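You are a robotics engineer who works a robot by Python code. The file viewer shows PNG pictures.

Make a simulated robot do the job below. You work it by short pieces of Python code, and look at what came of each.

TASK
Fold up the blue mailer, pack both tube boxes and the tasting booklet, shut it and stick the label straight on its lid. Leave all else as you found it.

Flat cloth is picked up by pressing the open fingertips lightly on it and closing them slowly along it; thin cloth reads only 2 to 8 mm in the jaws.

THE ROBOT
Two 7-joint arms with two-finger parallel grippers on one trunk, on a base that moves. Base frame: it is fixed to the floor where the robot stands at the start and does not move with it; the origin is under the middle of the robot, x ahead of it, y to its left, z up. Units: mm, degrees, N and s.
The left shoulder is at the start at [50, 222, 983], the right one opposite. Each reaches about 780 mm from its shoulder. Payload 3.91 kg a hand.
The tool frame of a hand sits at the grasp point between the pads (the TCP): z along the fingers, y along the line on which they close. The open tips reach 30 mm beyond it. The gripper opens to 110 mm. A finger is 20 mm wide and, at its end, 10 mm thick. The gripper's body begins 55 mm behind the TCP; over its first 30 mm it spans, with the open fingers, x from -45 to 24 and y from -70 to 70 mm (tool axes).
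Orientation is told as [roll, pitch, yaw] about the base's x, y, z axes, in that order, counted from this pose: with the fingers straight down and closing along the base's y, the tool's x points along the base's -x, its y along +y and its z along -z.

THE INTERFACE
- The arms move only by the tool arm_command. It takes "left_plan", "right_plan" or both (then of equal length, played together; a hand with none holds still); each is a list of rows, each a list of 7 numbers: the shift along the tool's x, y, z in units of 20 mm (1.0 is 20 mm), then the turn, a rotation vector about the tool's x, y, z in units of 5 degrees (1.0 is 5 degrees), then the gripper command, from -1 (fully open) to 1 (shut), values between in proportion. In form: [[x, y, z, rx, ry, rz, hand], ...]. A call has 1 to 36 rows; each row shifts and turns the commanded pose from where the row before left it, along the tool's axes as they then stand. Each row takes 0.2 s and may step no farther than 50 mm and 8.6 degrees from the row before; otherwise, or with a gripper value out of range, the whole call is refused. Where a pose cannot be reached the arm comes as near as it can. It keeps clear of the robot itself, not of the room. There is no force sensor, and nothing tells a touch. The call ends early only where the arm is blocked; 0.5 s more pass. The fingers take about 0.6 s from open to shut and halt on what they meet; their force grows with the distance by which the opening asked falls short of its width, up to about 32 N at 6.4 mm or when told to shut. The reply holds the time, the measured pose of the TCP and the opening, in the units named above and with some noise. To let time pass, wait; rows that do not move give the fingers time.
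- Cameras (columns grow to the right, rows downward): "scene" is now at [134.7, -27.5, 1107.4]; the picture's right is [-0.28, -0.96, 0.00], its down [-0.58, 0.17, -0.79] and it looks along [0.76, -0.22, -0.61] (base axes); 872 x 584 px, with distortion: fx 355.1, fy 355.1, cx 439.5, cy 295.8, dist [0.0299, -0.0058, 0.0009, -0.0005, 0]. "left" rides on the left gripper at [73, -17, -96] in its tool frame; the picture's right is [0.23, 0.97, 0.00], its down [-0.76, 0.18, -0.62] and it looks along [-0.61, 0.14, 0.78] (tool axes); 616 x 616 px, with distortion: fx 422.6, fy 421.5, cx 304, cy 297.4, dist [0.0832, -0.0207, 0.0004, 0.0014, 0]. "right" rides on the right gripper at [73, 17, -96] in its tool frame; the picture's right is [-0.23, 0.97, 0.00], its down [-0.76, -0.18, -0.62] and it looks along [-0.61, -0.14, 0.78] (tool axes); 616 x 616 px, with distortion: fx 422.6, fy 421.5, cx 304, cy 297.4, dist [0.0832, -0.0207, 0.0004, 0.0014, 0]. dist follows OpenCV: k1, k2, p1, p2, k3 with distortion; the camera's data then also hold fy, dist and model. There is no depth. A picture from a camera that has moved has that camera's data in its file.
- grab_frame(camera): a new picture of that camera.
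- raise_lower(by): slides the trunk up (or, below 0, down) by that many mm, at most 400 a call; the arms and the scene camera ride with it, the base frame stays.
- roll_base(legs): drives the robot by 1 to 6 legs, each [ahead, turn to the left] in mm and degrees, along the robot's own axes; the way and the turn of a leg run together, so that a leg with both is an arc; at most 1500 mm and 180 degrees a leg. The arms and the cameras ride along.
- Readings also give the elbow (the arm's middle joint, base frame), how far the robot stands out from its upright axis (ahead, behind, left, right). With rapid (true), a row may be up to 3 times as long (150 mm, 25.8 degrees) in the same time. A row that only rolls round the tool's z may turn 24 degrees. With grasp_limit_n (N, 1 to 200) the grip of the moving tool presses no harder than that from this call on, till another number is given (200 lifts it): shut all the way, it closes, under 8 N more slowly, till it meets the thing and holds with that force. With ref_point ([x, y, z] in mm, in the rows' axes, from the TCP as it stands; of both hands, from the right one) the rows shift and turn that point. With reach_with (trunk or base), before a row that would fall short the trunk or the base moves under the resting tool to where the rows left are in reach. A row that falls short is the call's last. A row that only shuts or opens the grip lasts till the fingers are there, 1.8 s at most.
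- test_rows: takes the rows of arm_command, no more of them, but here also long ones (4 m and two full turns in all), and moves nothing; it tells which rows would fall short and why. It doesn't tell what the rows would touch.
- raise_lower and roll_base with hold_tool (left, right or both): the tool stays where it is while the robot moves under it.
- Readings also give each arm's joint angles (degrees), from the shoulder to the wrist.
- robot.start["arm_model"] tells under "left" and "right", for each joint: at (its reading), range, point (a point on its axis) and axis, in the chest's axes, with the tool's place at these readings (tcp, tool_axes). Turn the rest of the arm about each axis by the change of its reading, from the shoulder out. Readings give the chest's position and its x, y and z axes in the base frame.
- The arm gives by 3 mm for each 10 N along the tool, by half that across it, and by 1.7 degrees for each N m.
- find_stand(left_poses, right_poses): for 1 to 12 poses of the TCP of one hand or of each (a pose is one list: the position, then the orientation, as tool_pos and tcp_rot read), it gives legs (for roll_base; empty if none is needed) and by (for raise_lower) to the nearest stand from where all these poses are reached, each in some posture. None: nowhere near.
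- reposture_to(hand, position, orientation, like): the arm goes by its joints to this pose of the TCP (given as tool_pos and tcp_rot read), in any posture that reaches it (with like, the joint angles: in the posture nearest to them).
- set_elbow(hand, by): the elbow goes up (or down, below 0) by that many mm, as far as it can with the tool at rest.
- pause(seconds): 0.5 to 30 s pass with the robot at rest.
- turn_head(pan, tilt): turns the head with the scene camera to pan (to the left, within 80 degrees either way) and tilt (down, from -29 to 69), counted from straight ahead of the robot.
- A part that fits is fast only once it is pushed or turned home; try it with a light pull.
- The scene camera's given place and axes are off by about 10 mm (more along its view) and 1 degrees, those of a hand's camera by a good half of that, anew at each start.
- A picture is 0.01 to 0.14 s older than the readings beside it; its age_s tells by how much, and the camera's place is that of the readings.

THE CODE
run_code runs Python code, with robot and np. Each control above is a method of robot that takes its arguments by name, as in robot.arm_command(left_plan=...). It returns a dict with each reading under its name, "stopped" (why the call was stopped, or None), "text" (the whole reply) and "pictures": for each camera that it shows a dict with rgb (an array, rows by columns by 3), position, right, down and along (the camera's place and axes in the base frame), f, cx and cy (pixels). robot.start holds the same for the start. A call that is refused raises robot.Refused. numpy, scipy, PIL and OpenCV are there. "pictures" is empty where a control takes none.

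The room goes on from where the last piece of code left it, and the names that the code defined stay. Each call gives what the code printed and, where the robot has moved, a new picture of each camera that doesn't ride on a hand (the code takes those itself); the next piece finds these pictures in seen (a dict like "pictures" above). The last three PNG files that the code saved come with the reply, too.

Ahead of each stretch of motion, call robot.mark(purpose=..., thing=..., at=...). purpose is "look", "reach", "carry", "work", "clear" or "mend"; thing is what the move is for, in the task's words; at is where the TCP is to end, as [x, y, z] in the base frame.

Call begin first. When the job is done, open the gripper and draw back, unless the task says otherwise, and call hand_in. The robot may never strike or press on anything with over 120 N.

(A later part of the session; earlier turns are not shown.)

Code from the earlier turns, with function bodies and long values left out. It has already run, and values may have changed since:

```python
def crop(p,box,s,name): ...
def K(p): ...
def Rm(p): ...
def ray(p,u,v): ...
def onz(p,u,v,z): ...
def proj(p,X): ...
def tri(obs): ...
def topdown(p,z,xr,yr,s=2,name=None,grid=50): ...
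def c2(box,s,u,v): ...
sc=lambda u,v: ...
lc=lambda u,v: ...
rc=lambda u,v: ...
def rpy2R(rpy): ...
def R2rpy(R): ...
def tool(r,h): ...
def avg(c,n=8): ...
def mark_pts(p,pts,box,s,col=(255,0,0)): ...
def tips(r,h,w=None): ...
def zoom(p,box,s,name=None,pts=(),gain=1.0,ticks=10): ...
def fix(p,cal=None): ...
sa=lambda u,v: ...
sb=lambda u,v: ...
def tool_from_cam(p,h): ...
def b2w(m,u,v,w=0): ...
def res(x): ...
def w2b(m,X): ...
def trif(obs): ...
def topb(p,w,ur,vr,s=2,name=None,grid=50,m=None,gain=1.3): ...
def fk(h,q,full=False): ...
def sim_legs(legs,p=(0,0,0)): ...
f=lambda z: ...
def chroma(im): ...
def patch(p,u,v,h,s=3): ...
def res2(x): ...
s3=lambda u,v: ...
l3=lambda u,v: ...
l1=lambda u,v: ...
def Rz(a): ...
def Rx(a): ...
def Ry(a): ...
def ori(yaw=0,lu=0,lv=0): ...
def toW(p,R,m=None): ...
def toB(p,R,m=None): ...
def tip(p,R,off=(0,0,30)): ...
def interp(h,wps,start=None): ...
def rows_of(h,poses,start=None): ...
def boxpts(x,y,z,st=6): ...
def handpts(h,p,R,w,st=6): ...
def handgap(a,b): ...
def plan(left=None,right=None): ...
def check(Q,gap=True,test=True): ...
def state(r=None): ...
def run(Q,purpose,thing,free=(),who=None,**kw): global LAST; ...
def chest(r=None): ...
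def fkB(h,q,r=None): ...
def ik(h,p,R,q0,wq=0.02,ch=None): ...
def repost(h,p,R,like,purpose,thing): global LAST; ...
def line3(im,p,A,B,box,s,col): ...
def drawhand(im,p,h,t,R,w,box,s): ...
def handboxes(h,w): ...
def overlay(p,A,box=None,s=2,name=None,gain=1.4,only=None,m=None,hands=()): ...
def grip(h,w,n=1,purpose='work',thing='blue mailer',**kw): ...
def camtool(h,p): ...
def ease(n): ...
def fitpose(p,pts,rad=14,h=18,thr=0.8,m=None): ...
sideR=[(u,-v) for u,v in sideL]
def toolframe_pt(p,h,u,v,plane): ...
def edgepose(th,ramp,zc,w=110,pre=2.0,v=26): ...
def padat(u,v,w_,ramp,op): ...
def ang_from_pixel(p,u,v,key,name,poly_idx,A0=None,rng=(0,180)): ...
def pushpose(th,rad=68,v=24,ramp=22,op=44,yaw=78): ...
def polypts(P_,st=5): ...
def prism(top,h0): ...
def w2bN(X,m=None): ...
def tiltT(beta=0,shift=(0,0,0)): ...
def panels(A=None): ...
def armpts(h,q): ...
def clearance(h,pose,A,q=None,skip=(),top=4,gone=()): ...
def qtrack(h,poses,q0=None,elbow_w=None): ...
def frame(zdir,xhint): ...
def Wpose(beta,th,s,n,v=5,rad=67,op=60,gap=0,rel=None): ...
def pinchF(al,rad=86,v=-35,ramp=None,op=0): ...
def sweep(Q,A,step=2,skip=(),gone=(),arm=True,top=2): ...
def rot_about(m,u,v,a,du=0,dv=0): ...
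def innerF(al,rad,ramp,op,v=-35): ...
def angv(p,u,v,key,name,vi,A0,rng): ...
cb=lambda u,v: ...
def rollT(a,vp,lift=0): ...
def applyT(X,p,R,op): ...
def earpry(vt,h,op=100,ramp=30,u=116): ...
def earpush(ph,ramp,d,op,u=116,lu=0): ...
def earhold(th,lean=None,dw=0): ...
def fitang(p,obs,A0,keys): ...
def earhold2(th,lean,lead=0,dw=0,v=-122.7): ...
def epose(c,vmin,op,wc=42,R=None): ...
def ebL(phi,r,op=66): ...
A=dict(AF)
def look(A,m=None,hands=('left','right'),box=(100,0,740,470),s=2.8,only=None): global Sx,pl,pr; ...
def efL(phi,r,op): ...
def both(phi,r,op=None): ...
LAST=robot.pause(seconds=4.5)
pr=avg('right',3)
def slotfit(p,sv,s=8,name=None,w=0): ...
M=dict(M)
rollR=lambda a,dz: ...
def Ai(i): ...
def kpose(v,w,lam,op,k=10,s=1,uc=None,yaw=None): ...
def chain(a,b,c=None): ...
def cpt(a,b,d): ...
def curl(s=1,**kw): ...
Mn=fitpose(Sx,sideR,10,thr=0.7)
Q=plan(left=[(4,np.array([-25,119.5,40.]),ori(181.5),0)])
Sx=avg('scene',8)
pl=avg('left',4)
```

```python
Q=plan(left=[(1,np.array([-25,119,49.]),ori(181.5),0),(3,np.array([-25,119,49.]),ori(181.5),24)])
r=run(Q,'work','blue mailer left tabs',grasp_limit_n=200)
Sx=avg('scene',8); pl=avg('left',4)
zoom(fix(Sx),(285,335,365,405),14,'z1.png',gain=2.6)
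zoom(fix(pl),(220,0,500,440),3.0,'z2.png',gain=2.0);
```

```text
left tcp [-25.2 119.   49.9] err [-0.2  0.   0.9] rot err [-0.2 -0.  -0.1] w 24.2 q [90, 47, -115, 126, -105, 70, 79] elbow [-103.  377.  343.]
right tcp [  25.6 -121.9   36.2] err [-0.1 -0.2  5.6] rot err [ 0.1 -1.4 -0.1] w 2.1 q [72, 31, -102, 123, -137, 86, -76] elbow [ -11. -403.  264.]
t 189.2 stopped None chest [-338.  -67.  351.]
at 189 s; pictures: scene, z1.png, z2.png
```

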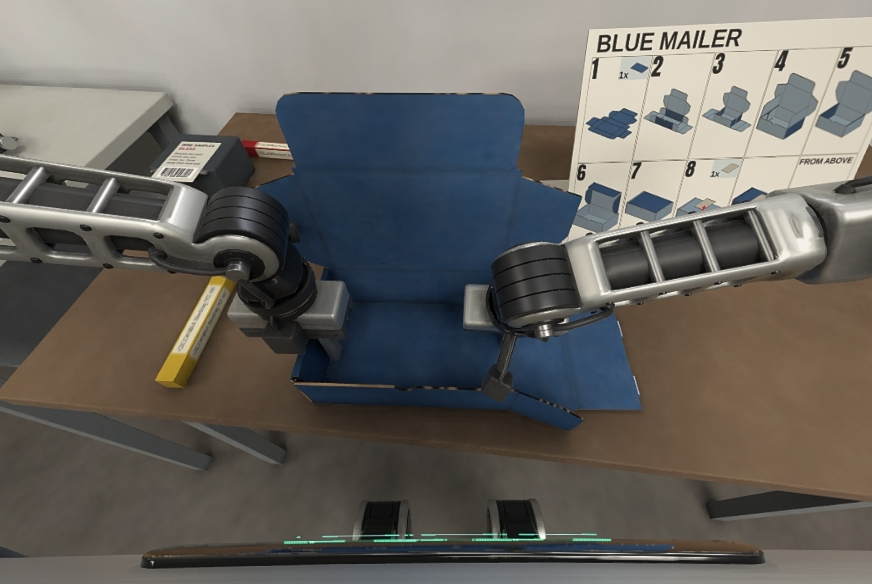

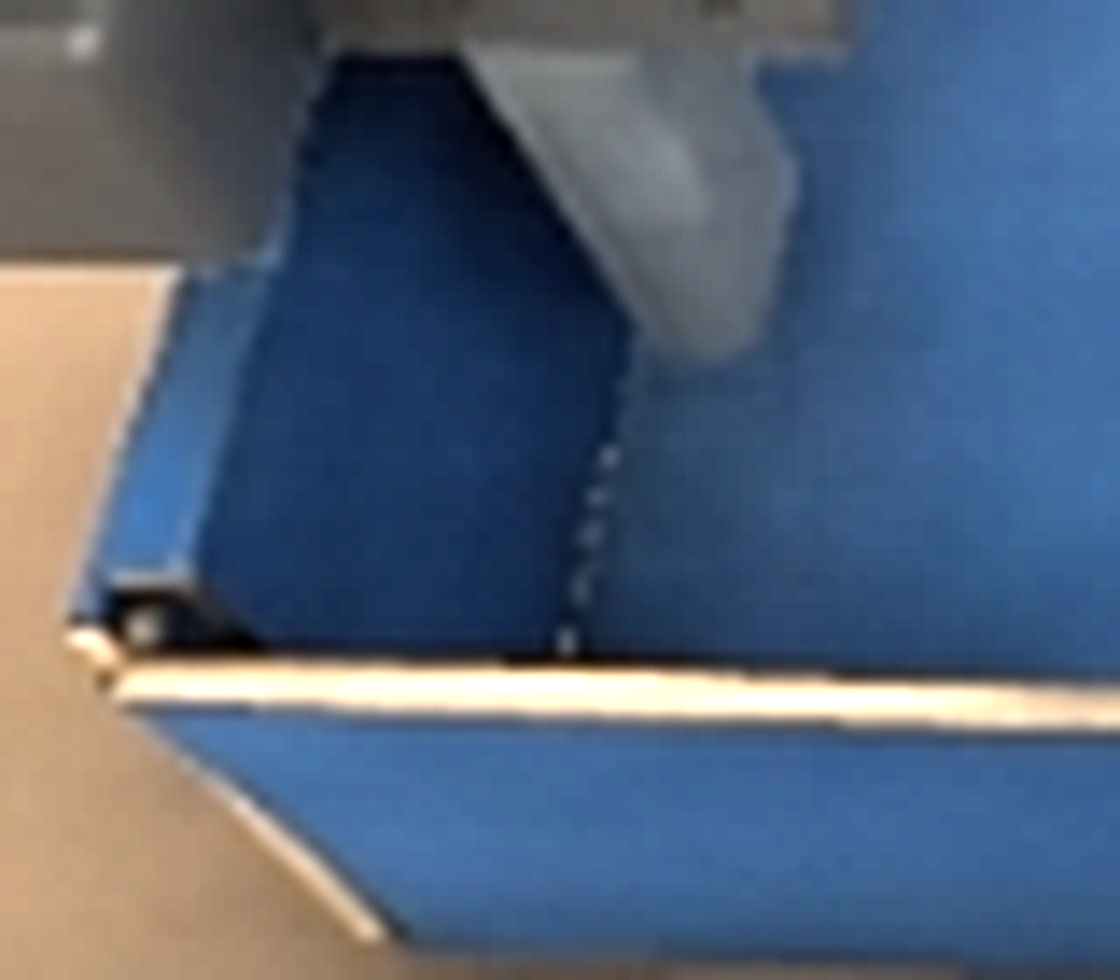

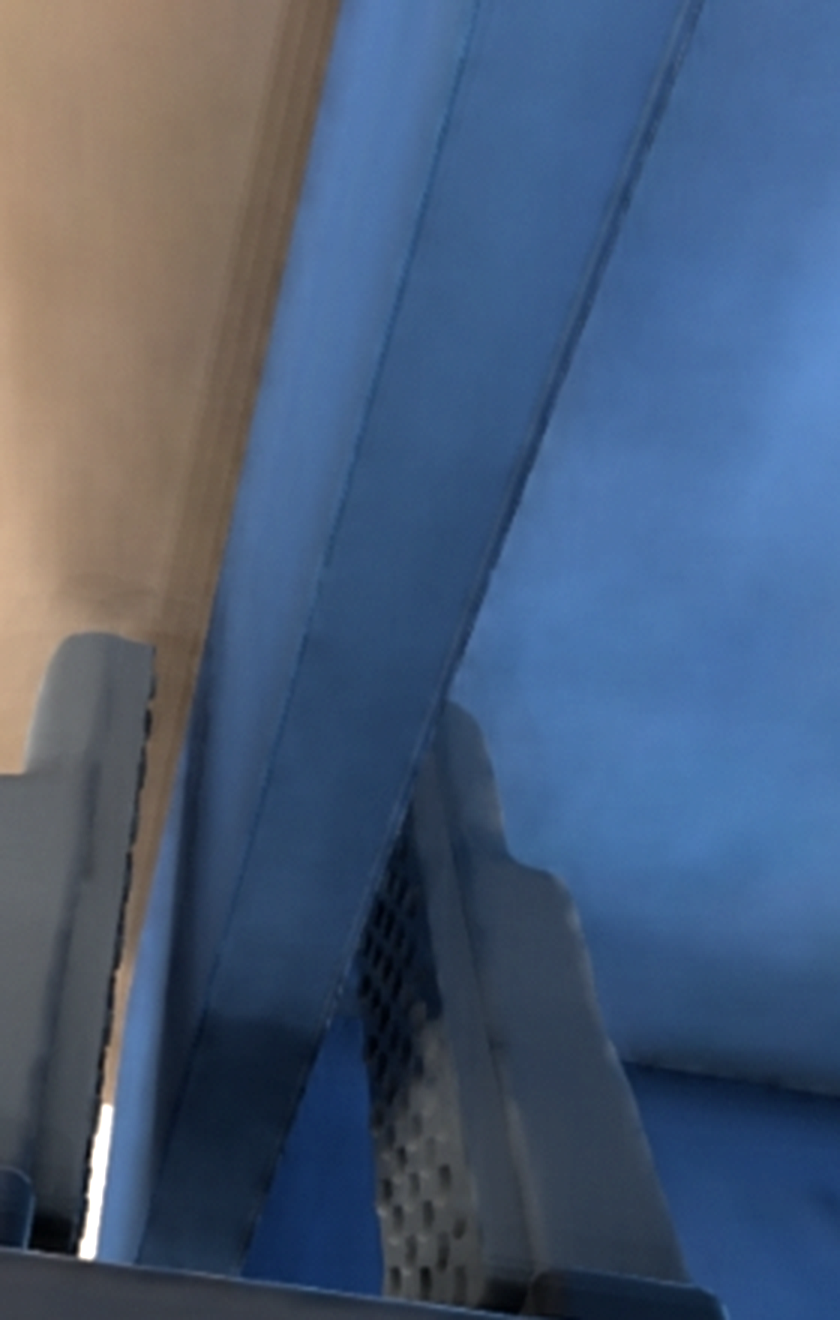

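```python
c=b2w(M,-1.0,-2.5); M=dict(M); M['x'],M['y'],M['yaw']=c[0],c[1],M['yaw']+1.0
A.update(sL=89,iL=179,f=86,efL=90,ebL=90)
state()
RT=ori(180,lv=-7)
def tpose(v,w,u=-23): return np.array([u,v,w])-RT@[0,0,30],RT
Q=plan(left=[(3,np.array([-23,122,115.]),ori(180,lv=-3),22),(2,*tpose(122,89),0),(1,*tpose(122,86),0),(3,*tpose(122,69.5),0)])
check(Q)
r=run(Q,'work','blue mailer left tabs')
Sx=avg('scene',8); pl=avg('left',4)
zoom(fix(Sx),(285,335,365,405),14,'z1.png',gain=2.6)
look(A)
```

```text
left tcp [-22.1 121.9  49.9] err [-0.2  0.   0.9] rot err [-0.2 -0.  -0.1] w 24.2 q [90, 47, -115, 126, -105, 70, 79] elbow [-96. 381. 343.]
right tcp [  24.5 -119.8   36.2] err [-0.2 -0.2  5.6] rot err [ 0.1 -1.4 -0.1] w 2.1 q [72, 31, -102, 123, -137, 86, -76] elbow [ -17. -400.  264.]
t 189.2 stopped None chest [-338.  -59.  351.]
left 9 max step 31.0 mm 2.0 deg
hand gap ((123, 'body', 'wrist'), 4) end ((123, 'rail', 'body'), 8)
every row is in reach
left tcp [-24.8 115.4 107.8] err [-1.8 -3.   8.6] rot err [-0.2 -0.5 -0.2] w 0.1 q [98, 42, -111, 129, -96, 81, 83] elbow [-77. 365. 378.]
right tcp [  24.5 -119.8   36.2] err [-0.2 -0.2  5.6] rot err [ 0.1 -1.4  0. ] w 2.1 q [72, 31, -102, 123, -137, 86, -76] elbow [ -17. -398.  267.]
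t 191.3 stopped None chest [-340.  -61.  352.]
at 191 s; pictures: scene, z1.png, o.png, o2.png
```

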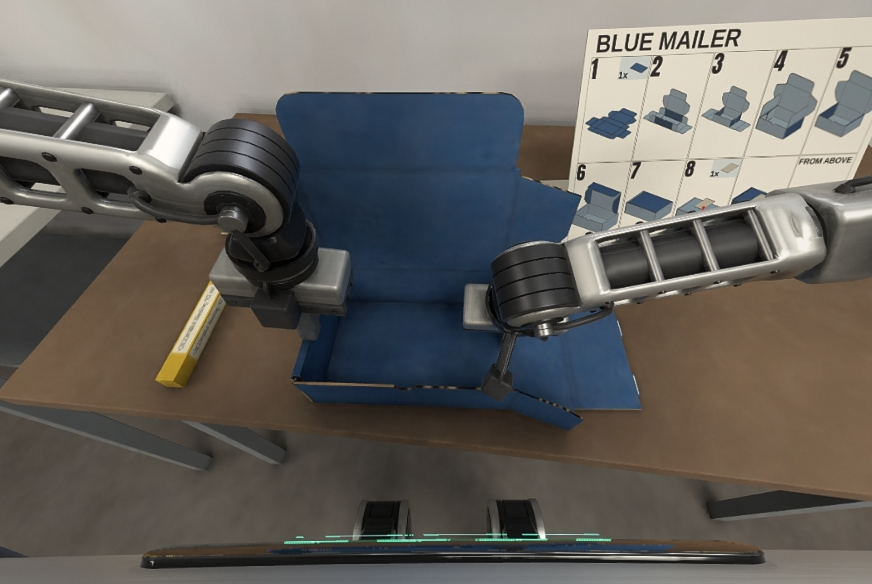

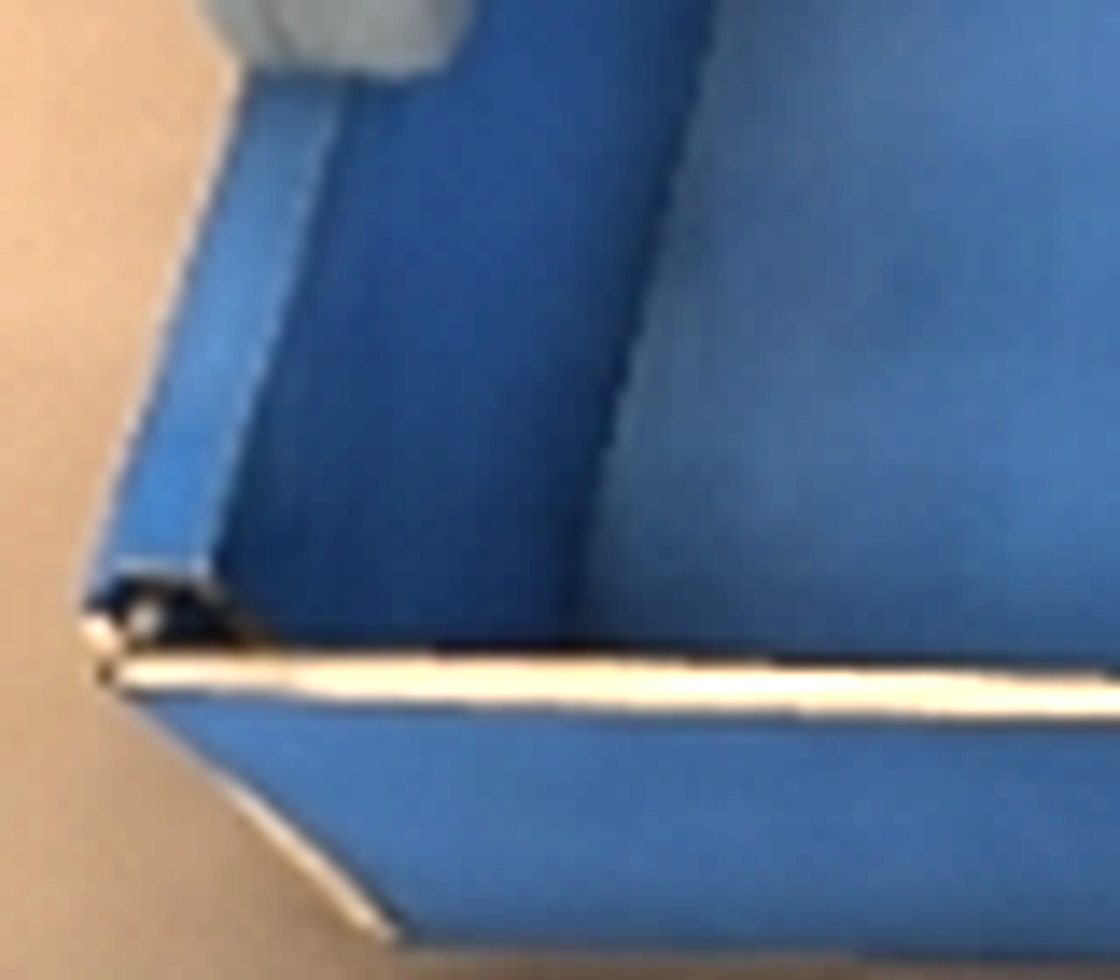

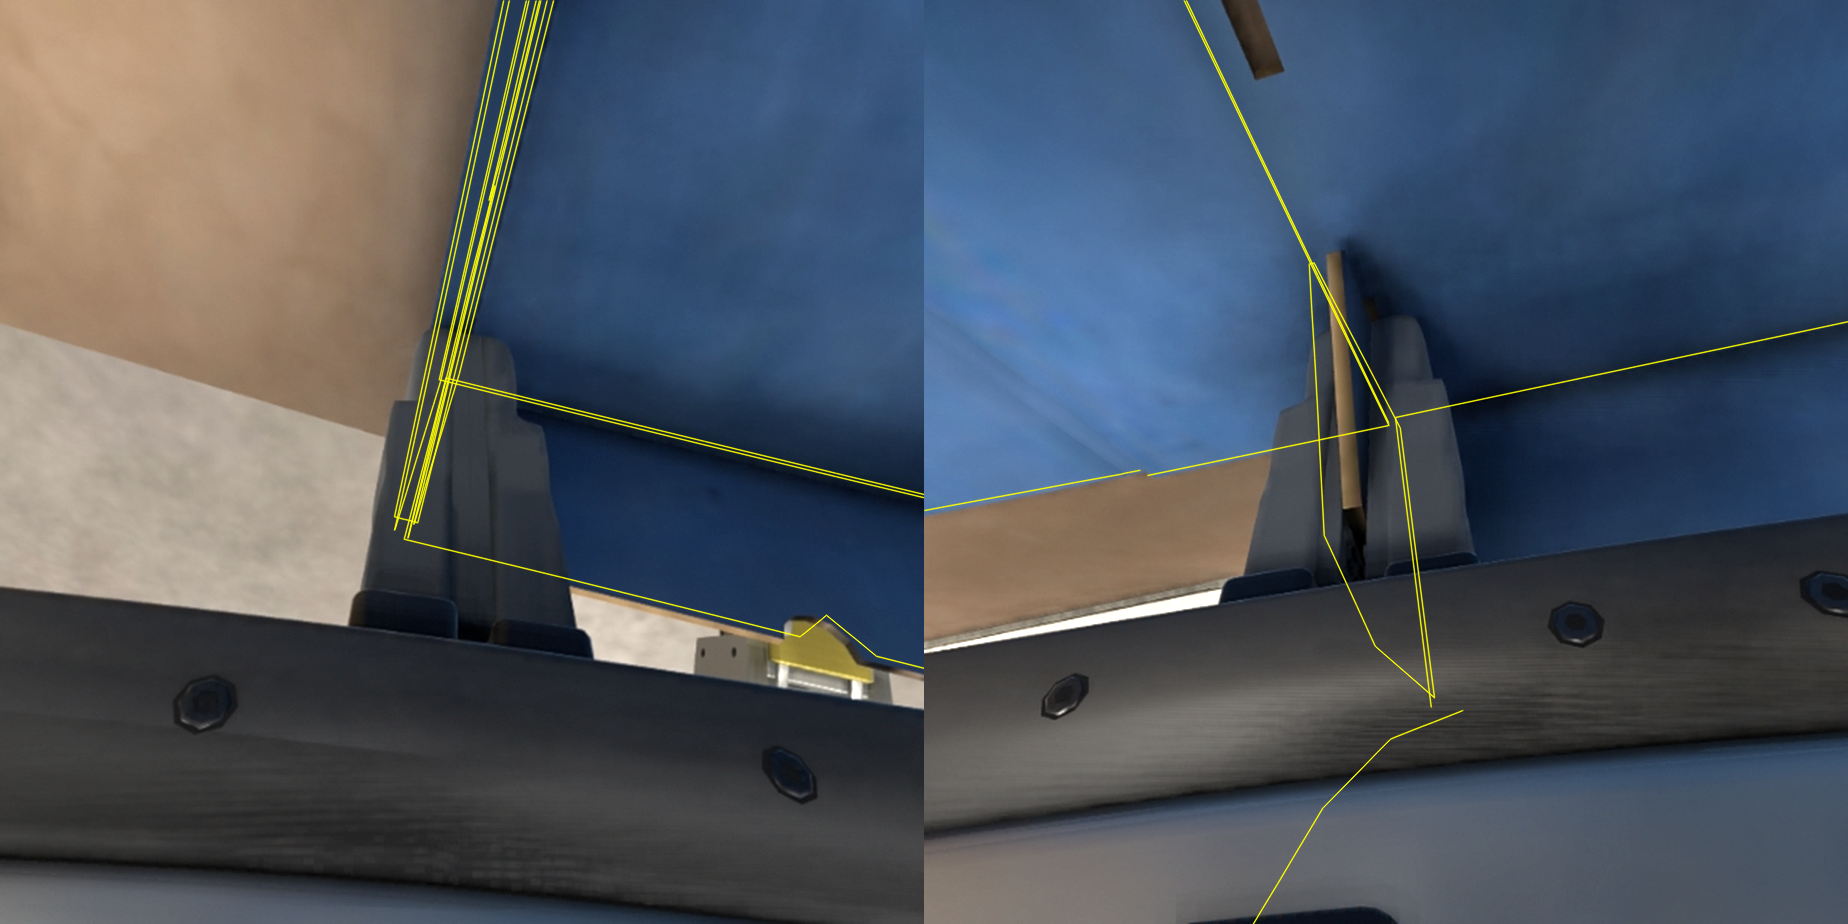

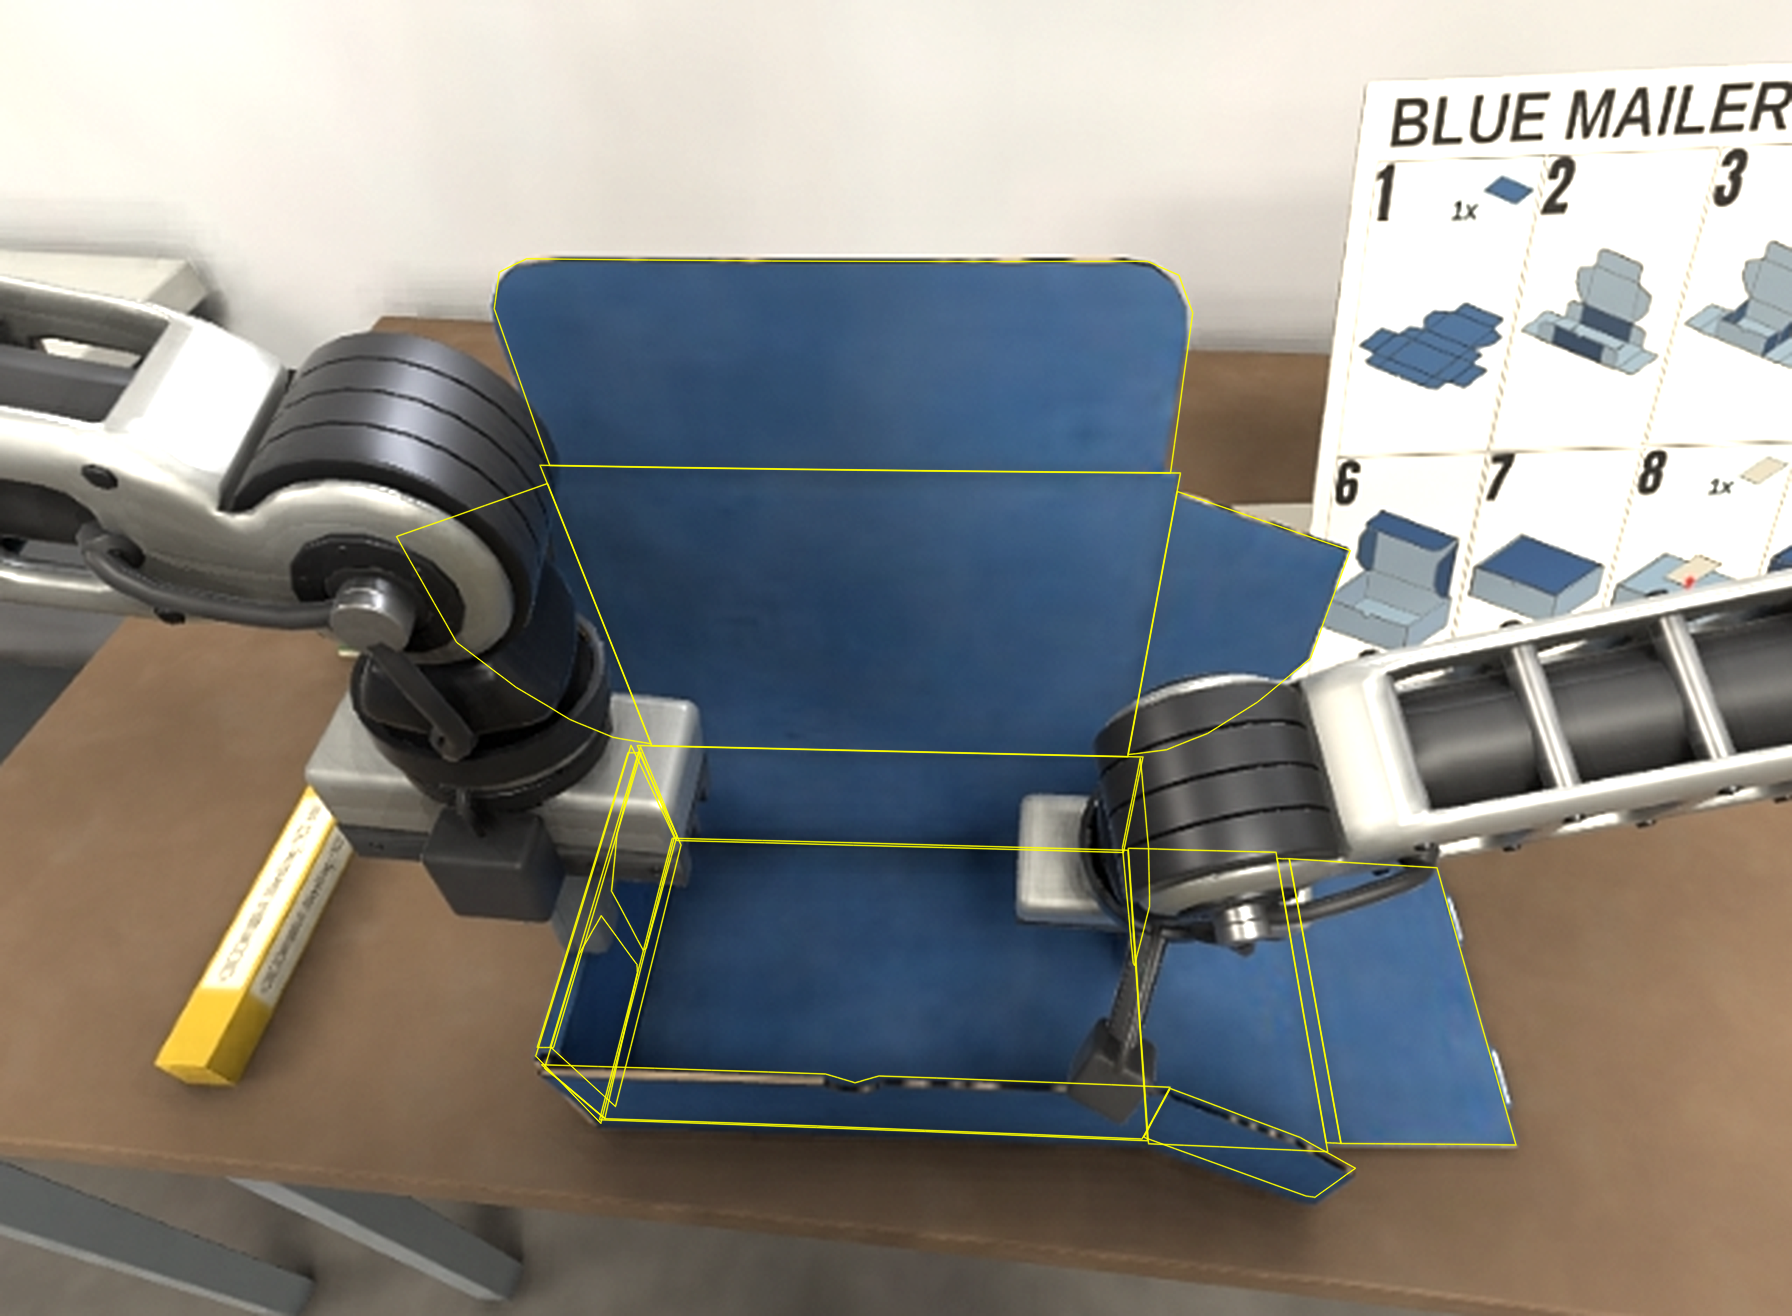

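```python
RER=ori(-90,lv=-45)
def mir(x):
    p,R,op=x; return np.array([p[0],-p[1],p[2]]),RER,op
print(np.round(RER,2))
tp,tR=toB(*tool(LAST,'right'))
Q=plan(right=[(1,tp-[0,0,1],tR,8),(1,tp+[0,0,3],tR,22),(3,np.array([14,-126,112.]),ori(-4,lu=-18),26),(6,np.array([-25,-208,112.]),ori(-46,lu=-6,lv=-22),75),(6,*mir(epose(-57,206,110))),(2,*mir(epose(-54,184,110)))])
check(Q)
A.update(ebR=88,efR=-18)
sweep({'right':Q['right'][2:]},A,step=1)
```

```text
[[-0.    1.    0.  ]
 [ 0.71  0.    0.71]
 [ 0.71  0.   -0.71]]
right 19 max step 34.0 mm 8.7 deg
hand gap ((119, 'body', 'body'), 3) end ((256, 'body', 'cam'), 18)
every row is in reach
right [(5, 'tip-1', 'efR', 16), (8, 'fin-1', 'ebR', 0), (8, 'tip-1', 'ebR', 0), (9, 'fin-1', 'efR', 16), (12, 'tip+1', 'ebR', 1), (14, 'fin+1', 'ebR', 0), (28, 'tip+1', 'iR', 14), (28, 'tip+1', 'mR', 15)] q_end [ 53.  79. -89. 130. -80.  34. -57.]
at 191 s; pictures: scene
```

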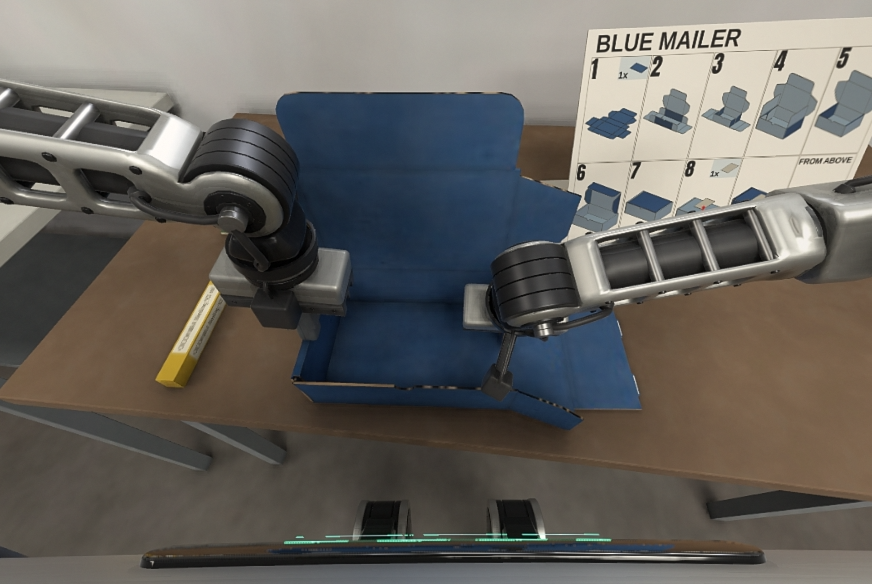

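```python
Q=plan(right=[(1,tp-[0,0,1],tR,8),(1,tp+[0,0,3],tR,22),(3,np.array([14,-126,112.]),ori(-4,lu=-18),26),(6,np.array([-25,-208,112.]),ori(-43,lu=-6,lv=-21),75),(7,*mir(epose(-58,206,110))),(2,*mir(epose(-55,184,110)))])
check(Q,gap=False)
r=run(Q,'reach','blue mailer right front ear')
look(A)
print(slotfit(pr,-1))
```

```text
right 20 max step 34.0 mm 8.2 deg
every row is in reach
left tcp [-24.6 115.2 107.7] err [-1.6 -3.1  8.5] rot err [ 0.2 -0.1 -0.3] w 0.1 q [98, 42, -111, 129, -96, 81, 83] elbow [-77. 366. 379.]
right tcp [ -54.  -211.3   54.3] err [ 1.  -0.4 -1.8] rot err [ 0.1 -0.1  0.2] w 110.0 q [50, 80, -86, 130, -80, 34, -58] elbow [-204. -562.  306.]
t 195.6 stopped None chest [-338.  -59.  351.]
[(np.float64(63.5), np.float64(-109.62), np.float64(1.5), np.float64(0.3)), (np.float64(-44.95), np.float64(-118.84), np.float64(32.4), np.float64(4.2))]
at 196 s; pictures: scene, o.png, o2.png
```

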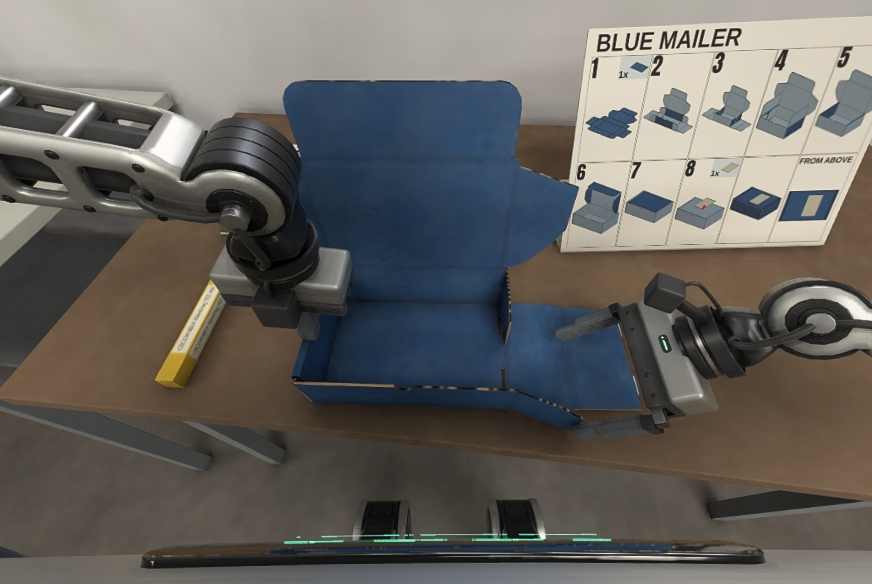

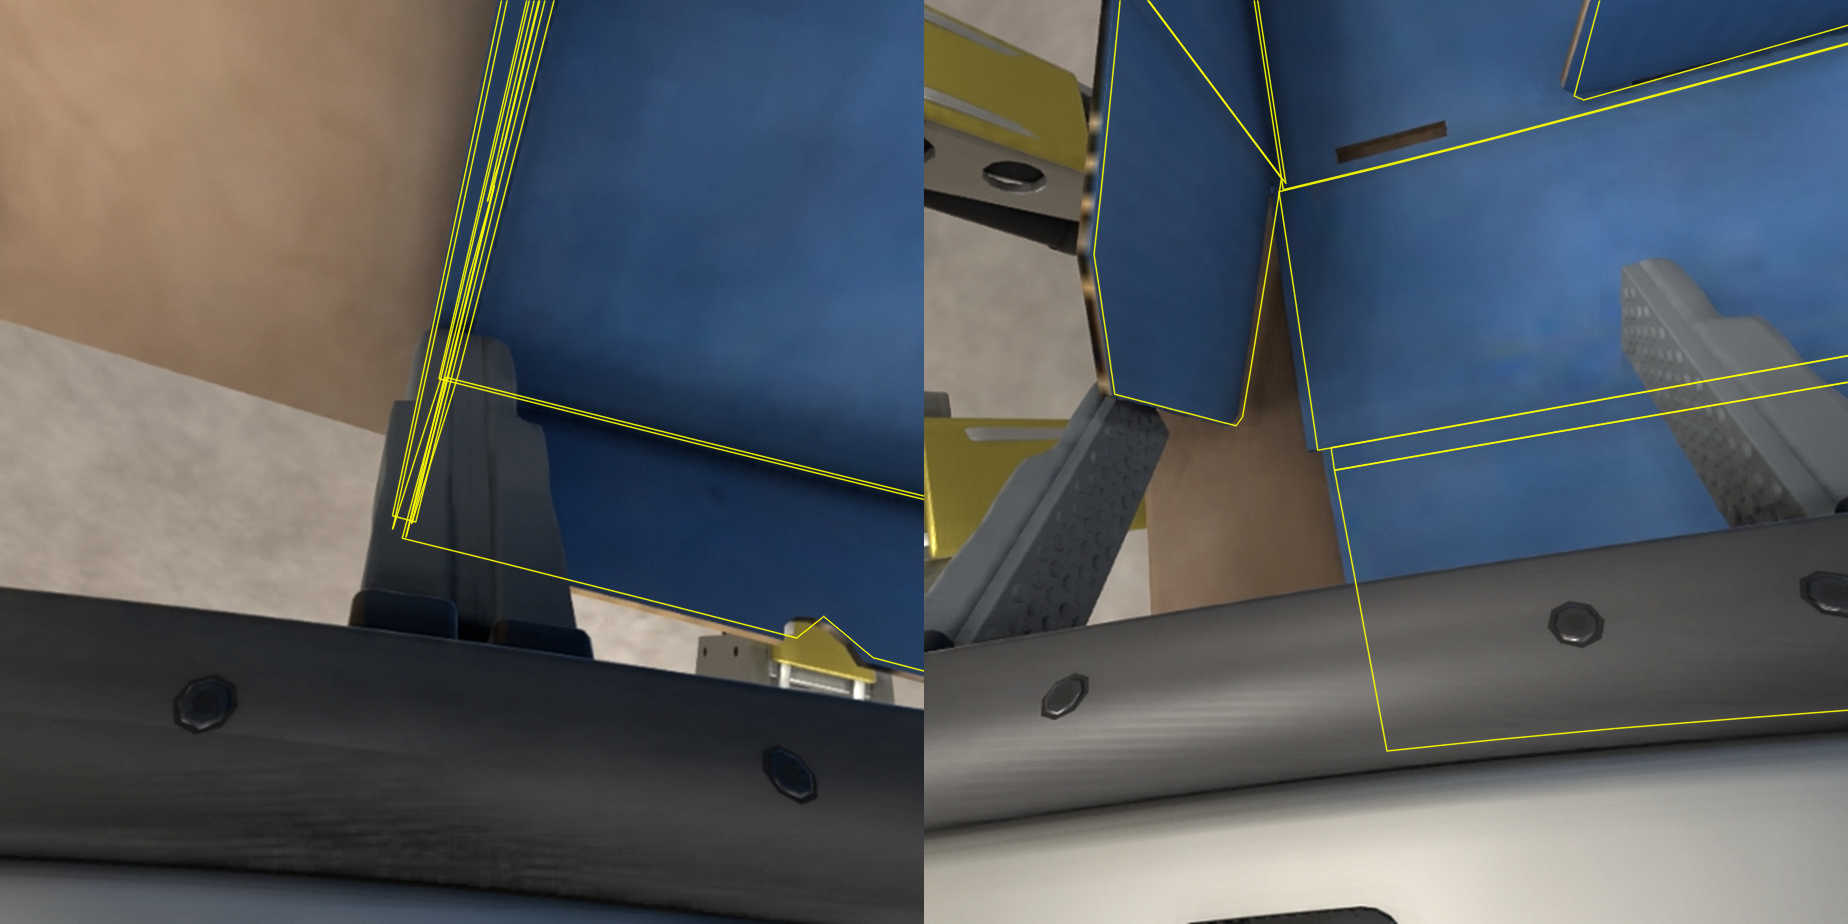

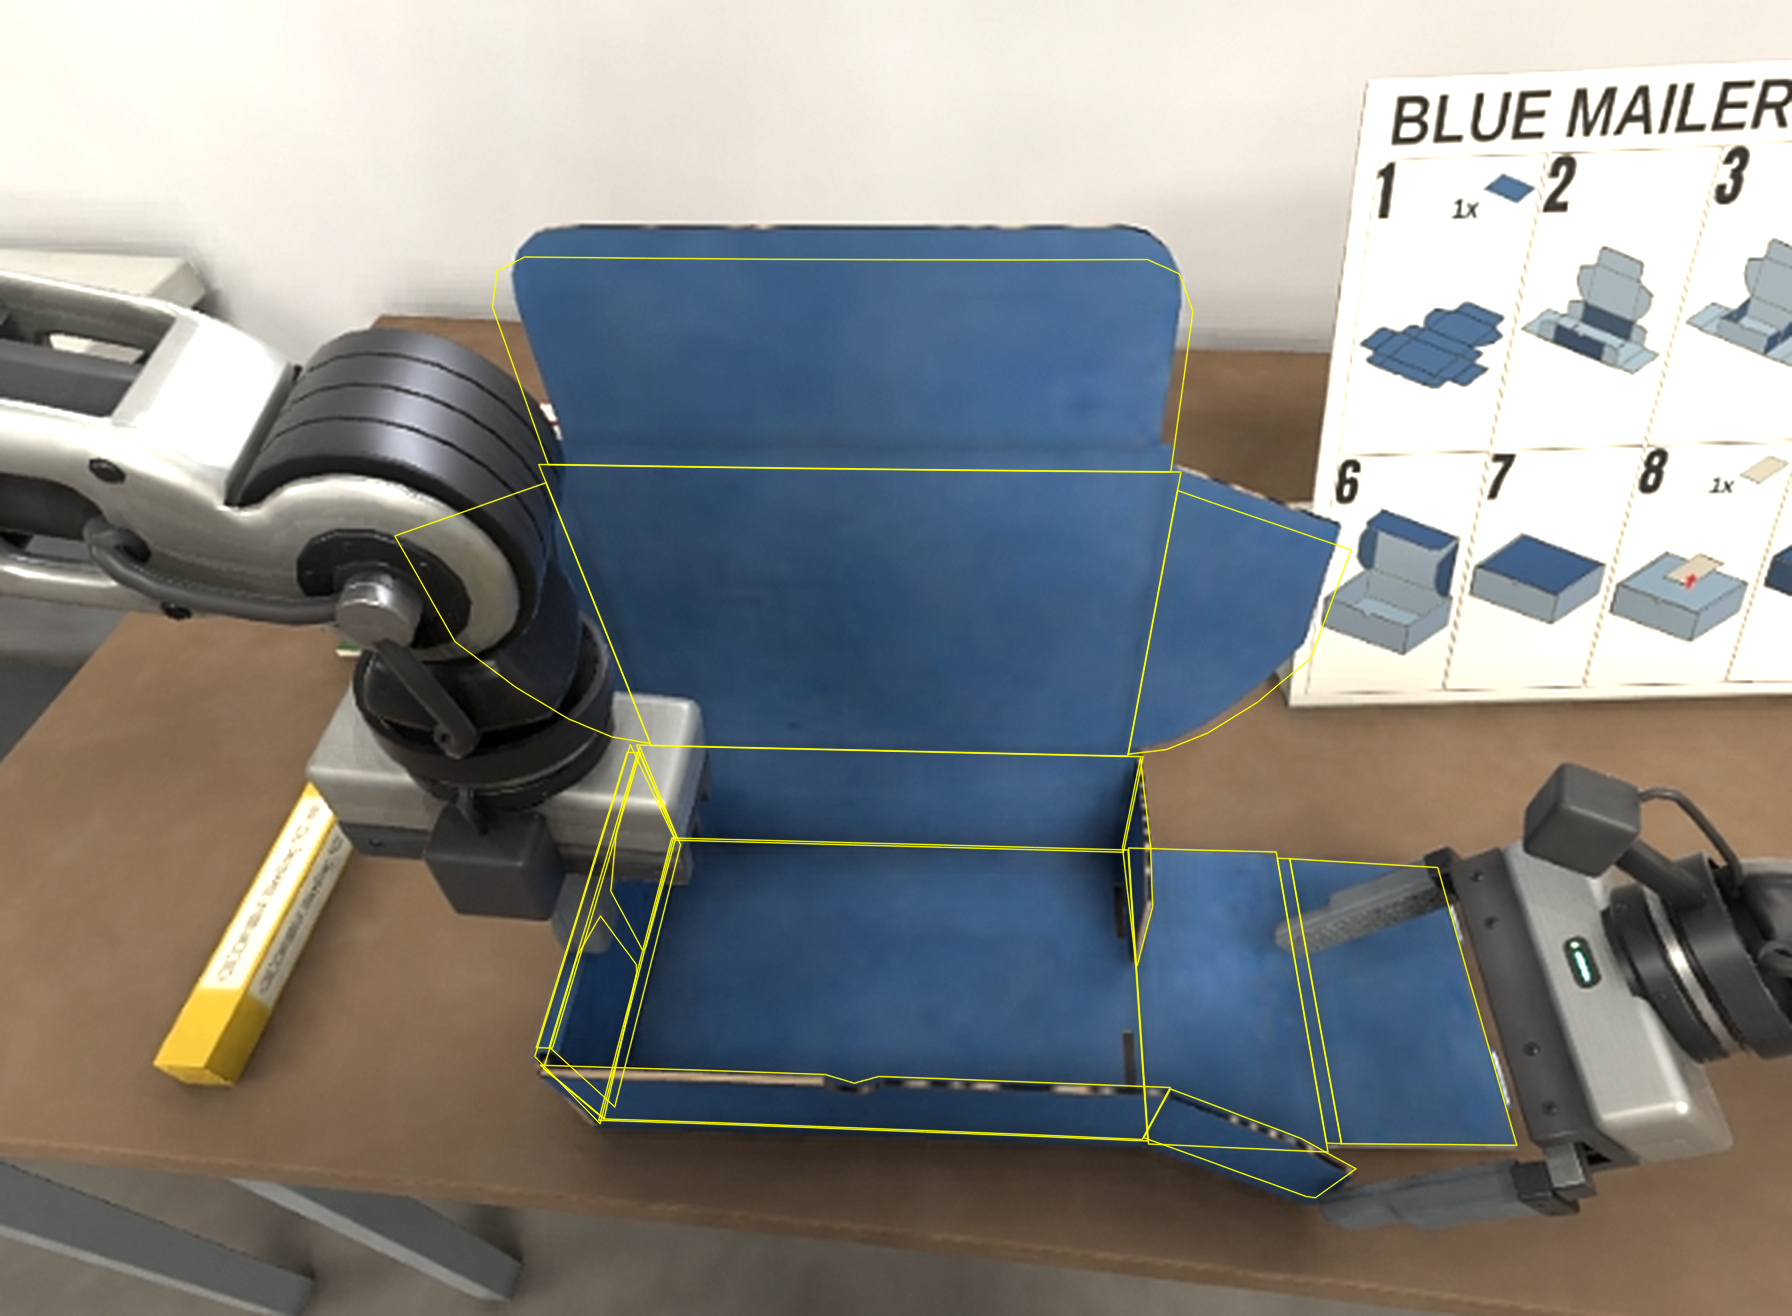

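```python
c=b2w(M,-2.0,0.5); M=dict(M); M['x'],M['y']=c[0],c[1]
A.update(b=84.5,f=85.5,ebR=87)
W=[(2,*efL(-8,62,110)),(2,*efL(14,60,104)),(2,*efL(38,58,80)),(2,*efL(62,55,56)),(2,*both(88,0,50)),(2,*both(112,0,50)),(2,*both(132,0,50)),(2,*both(146,60)),(2,*both(156,61))]
W=[(n,*mir((p-[1.0 if i>3 else 0,0,0],R,op))) for i,(n,p,R,op) in enumerate(W)]
Q=plan(right=W); check(Q)
r=run(Q,'work','blue mailer right ears')
A.update(efR=154,ebR=152)
look(A)
```

```text
right 18 max step 13.0 mm 0.0 deg
hand gap ((137, 'body', 'cam'), 17) end ((137, 'body', 'cam'), 17)
every row is in reach
left tcp [-22.5 114.6 107.7] err [-1.5 -3.2  8.5] rot err [ 0.2 -0.1 -0.3] w 0.1 q [98, 42, -111, 129, -96, 81, 83] elbow [-77. 362. 378.]
right tcp [ -2.1 -94.7  55.1] err [ 0.4 -2.4 -1. ] rot err [-0.1 -0.   0.4] w 87.3 q [58, 53, -88, 122, -100, 38, -27] elbow [ -96. -495.  246.]
t 199.4 stopped None chest [-337.  -59.  351.]
at 199 s; pictures: scene, o.png, o2.png
```

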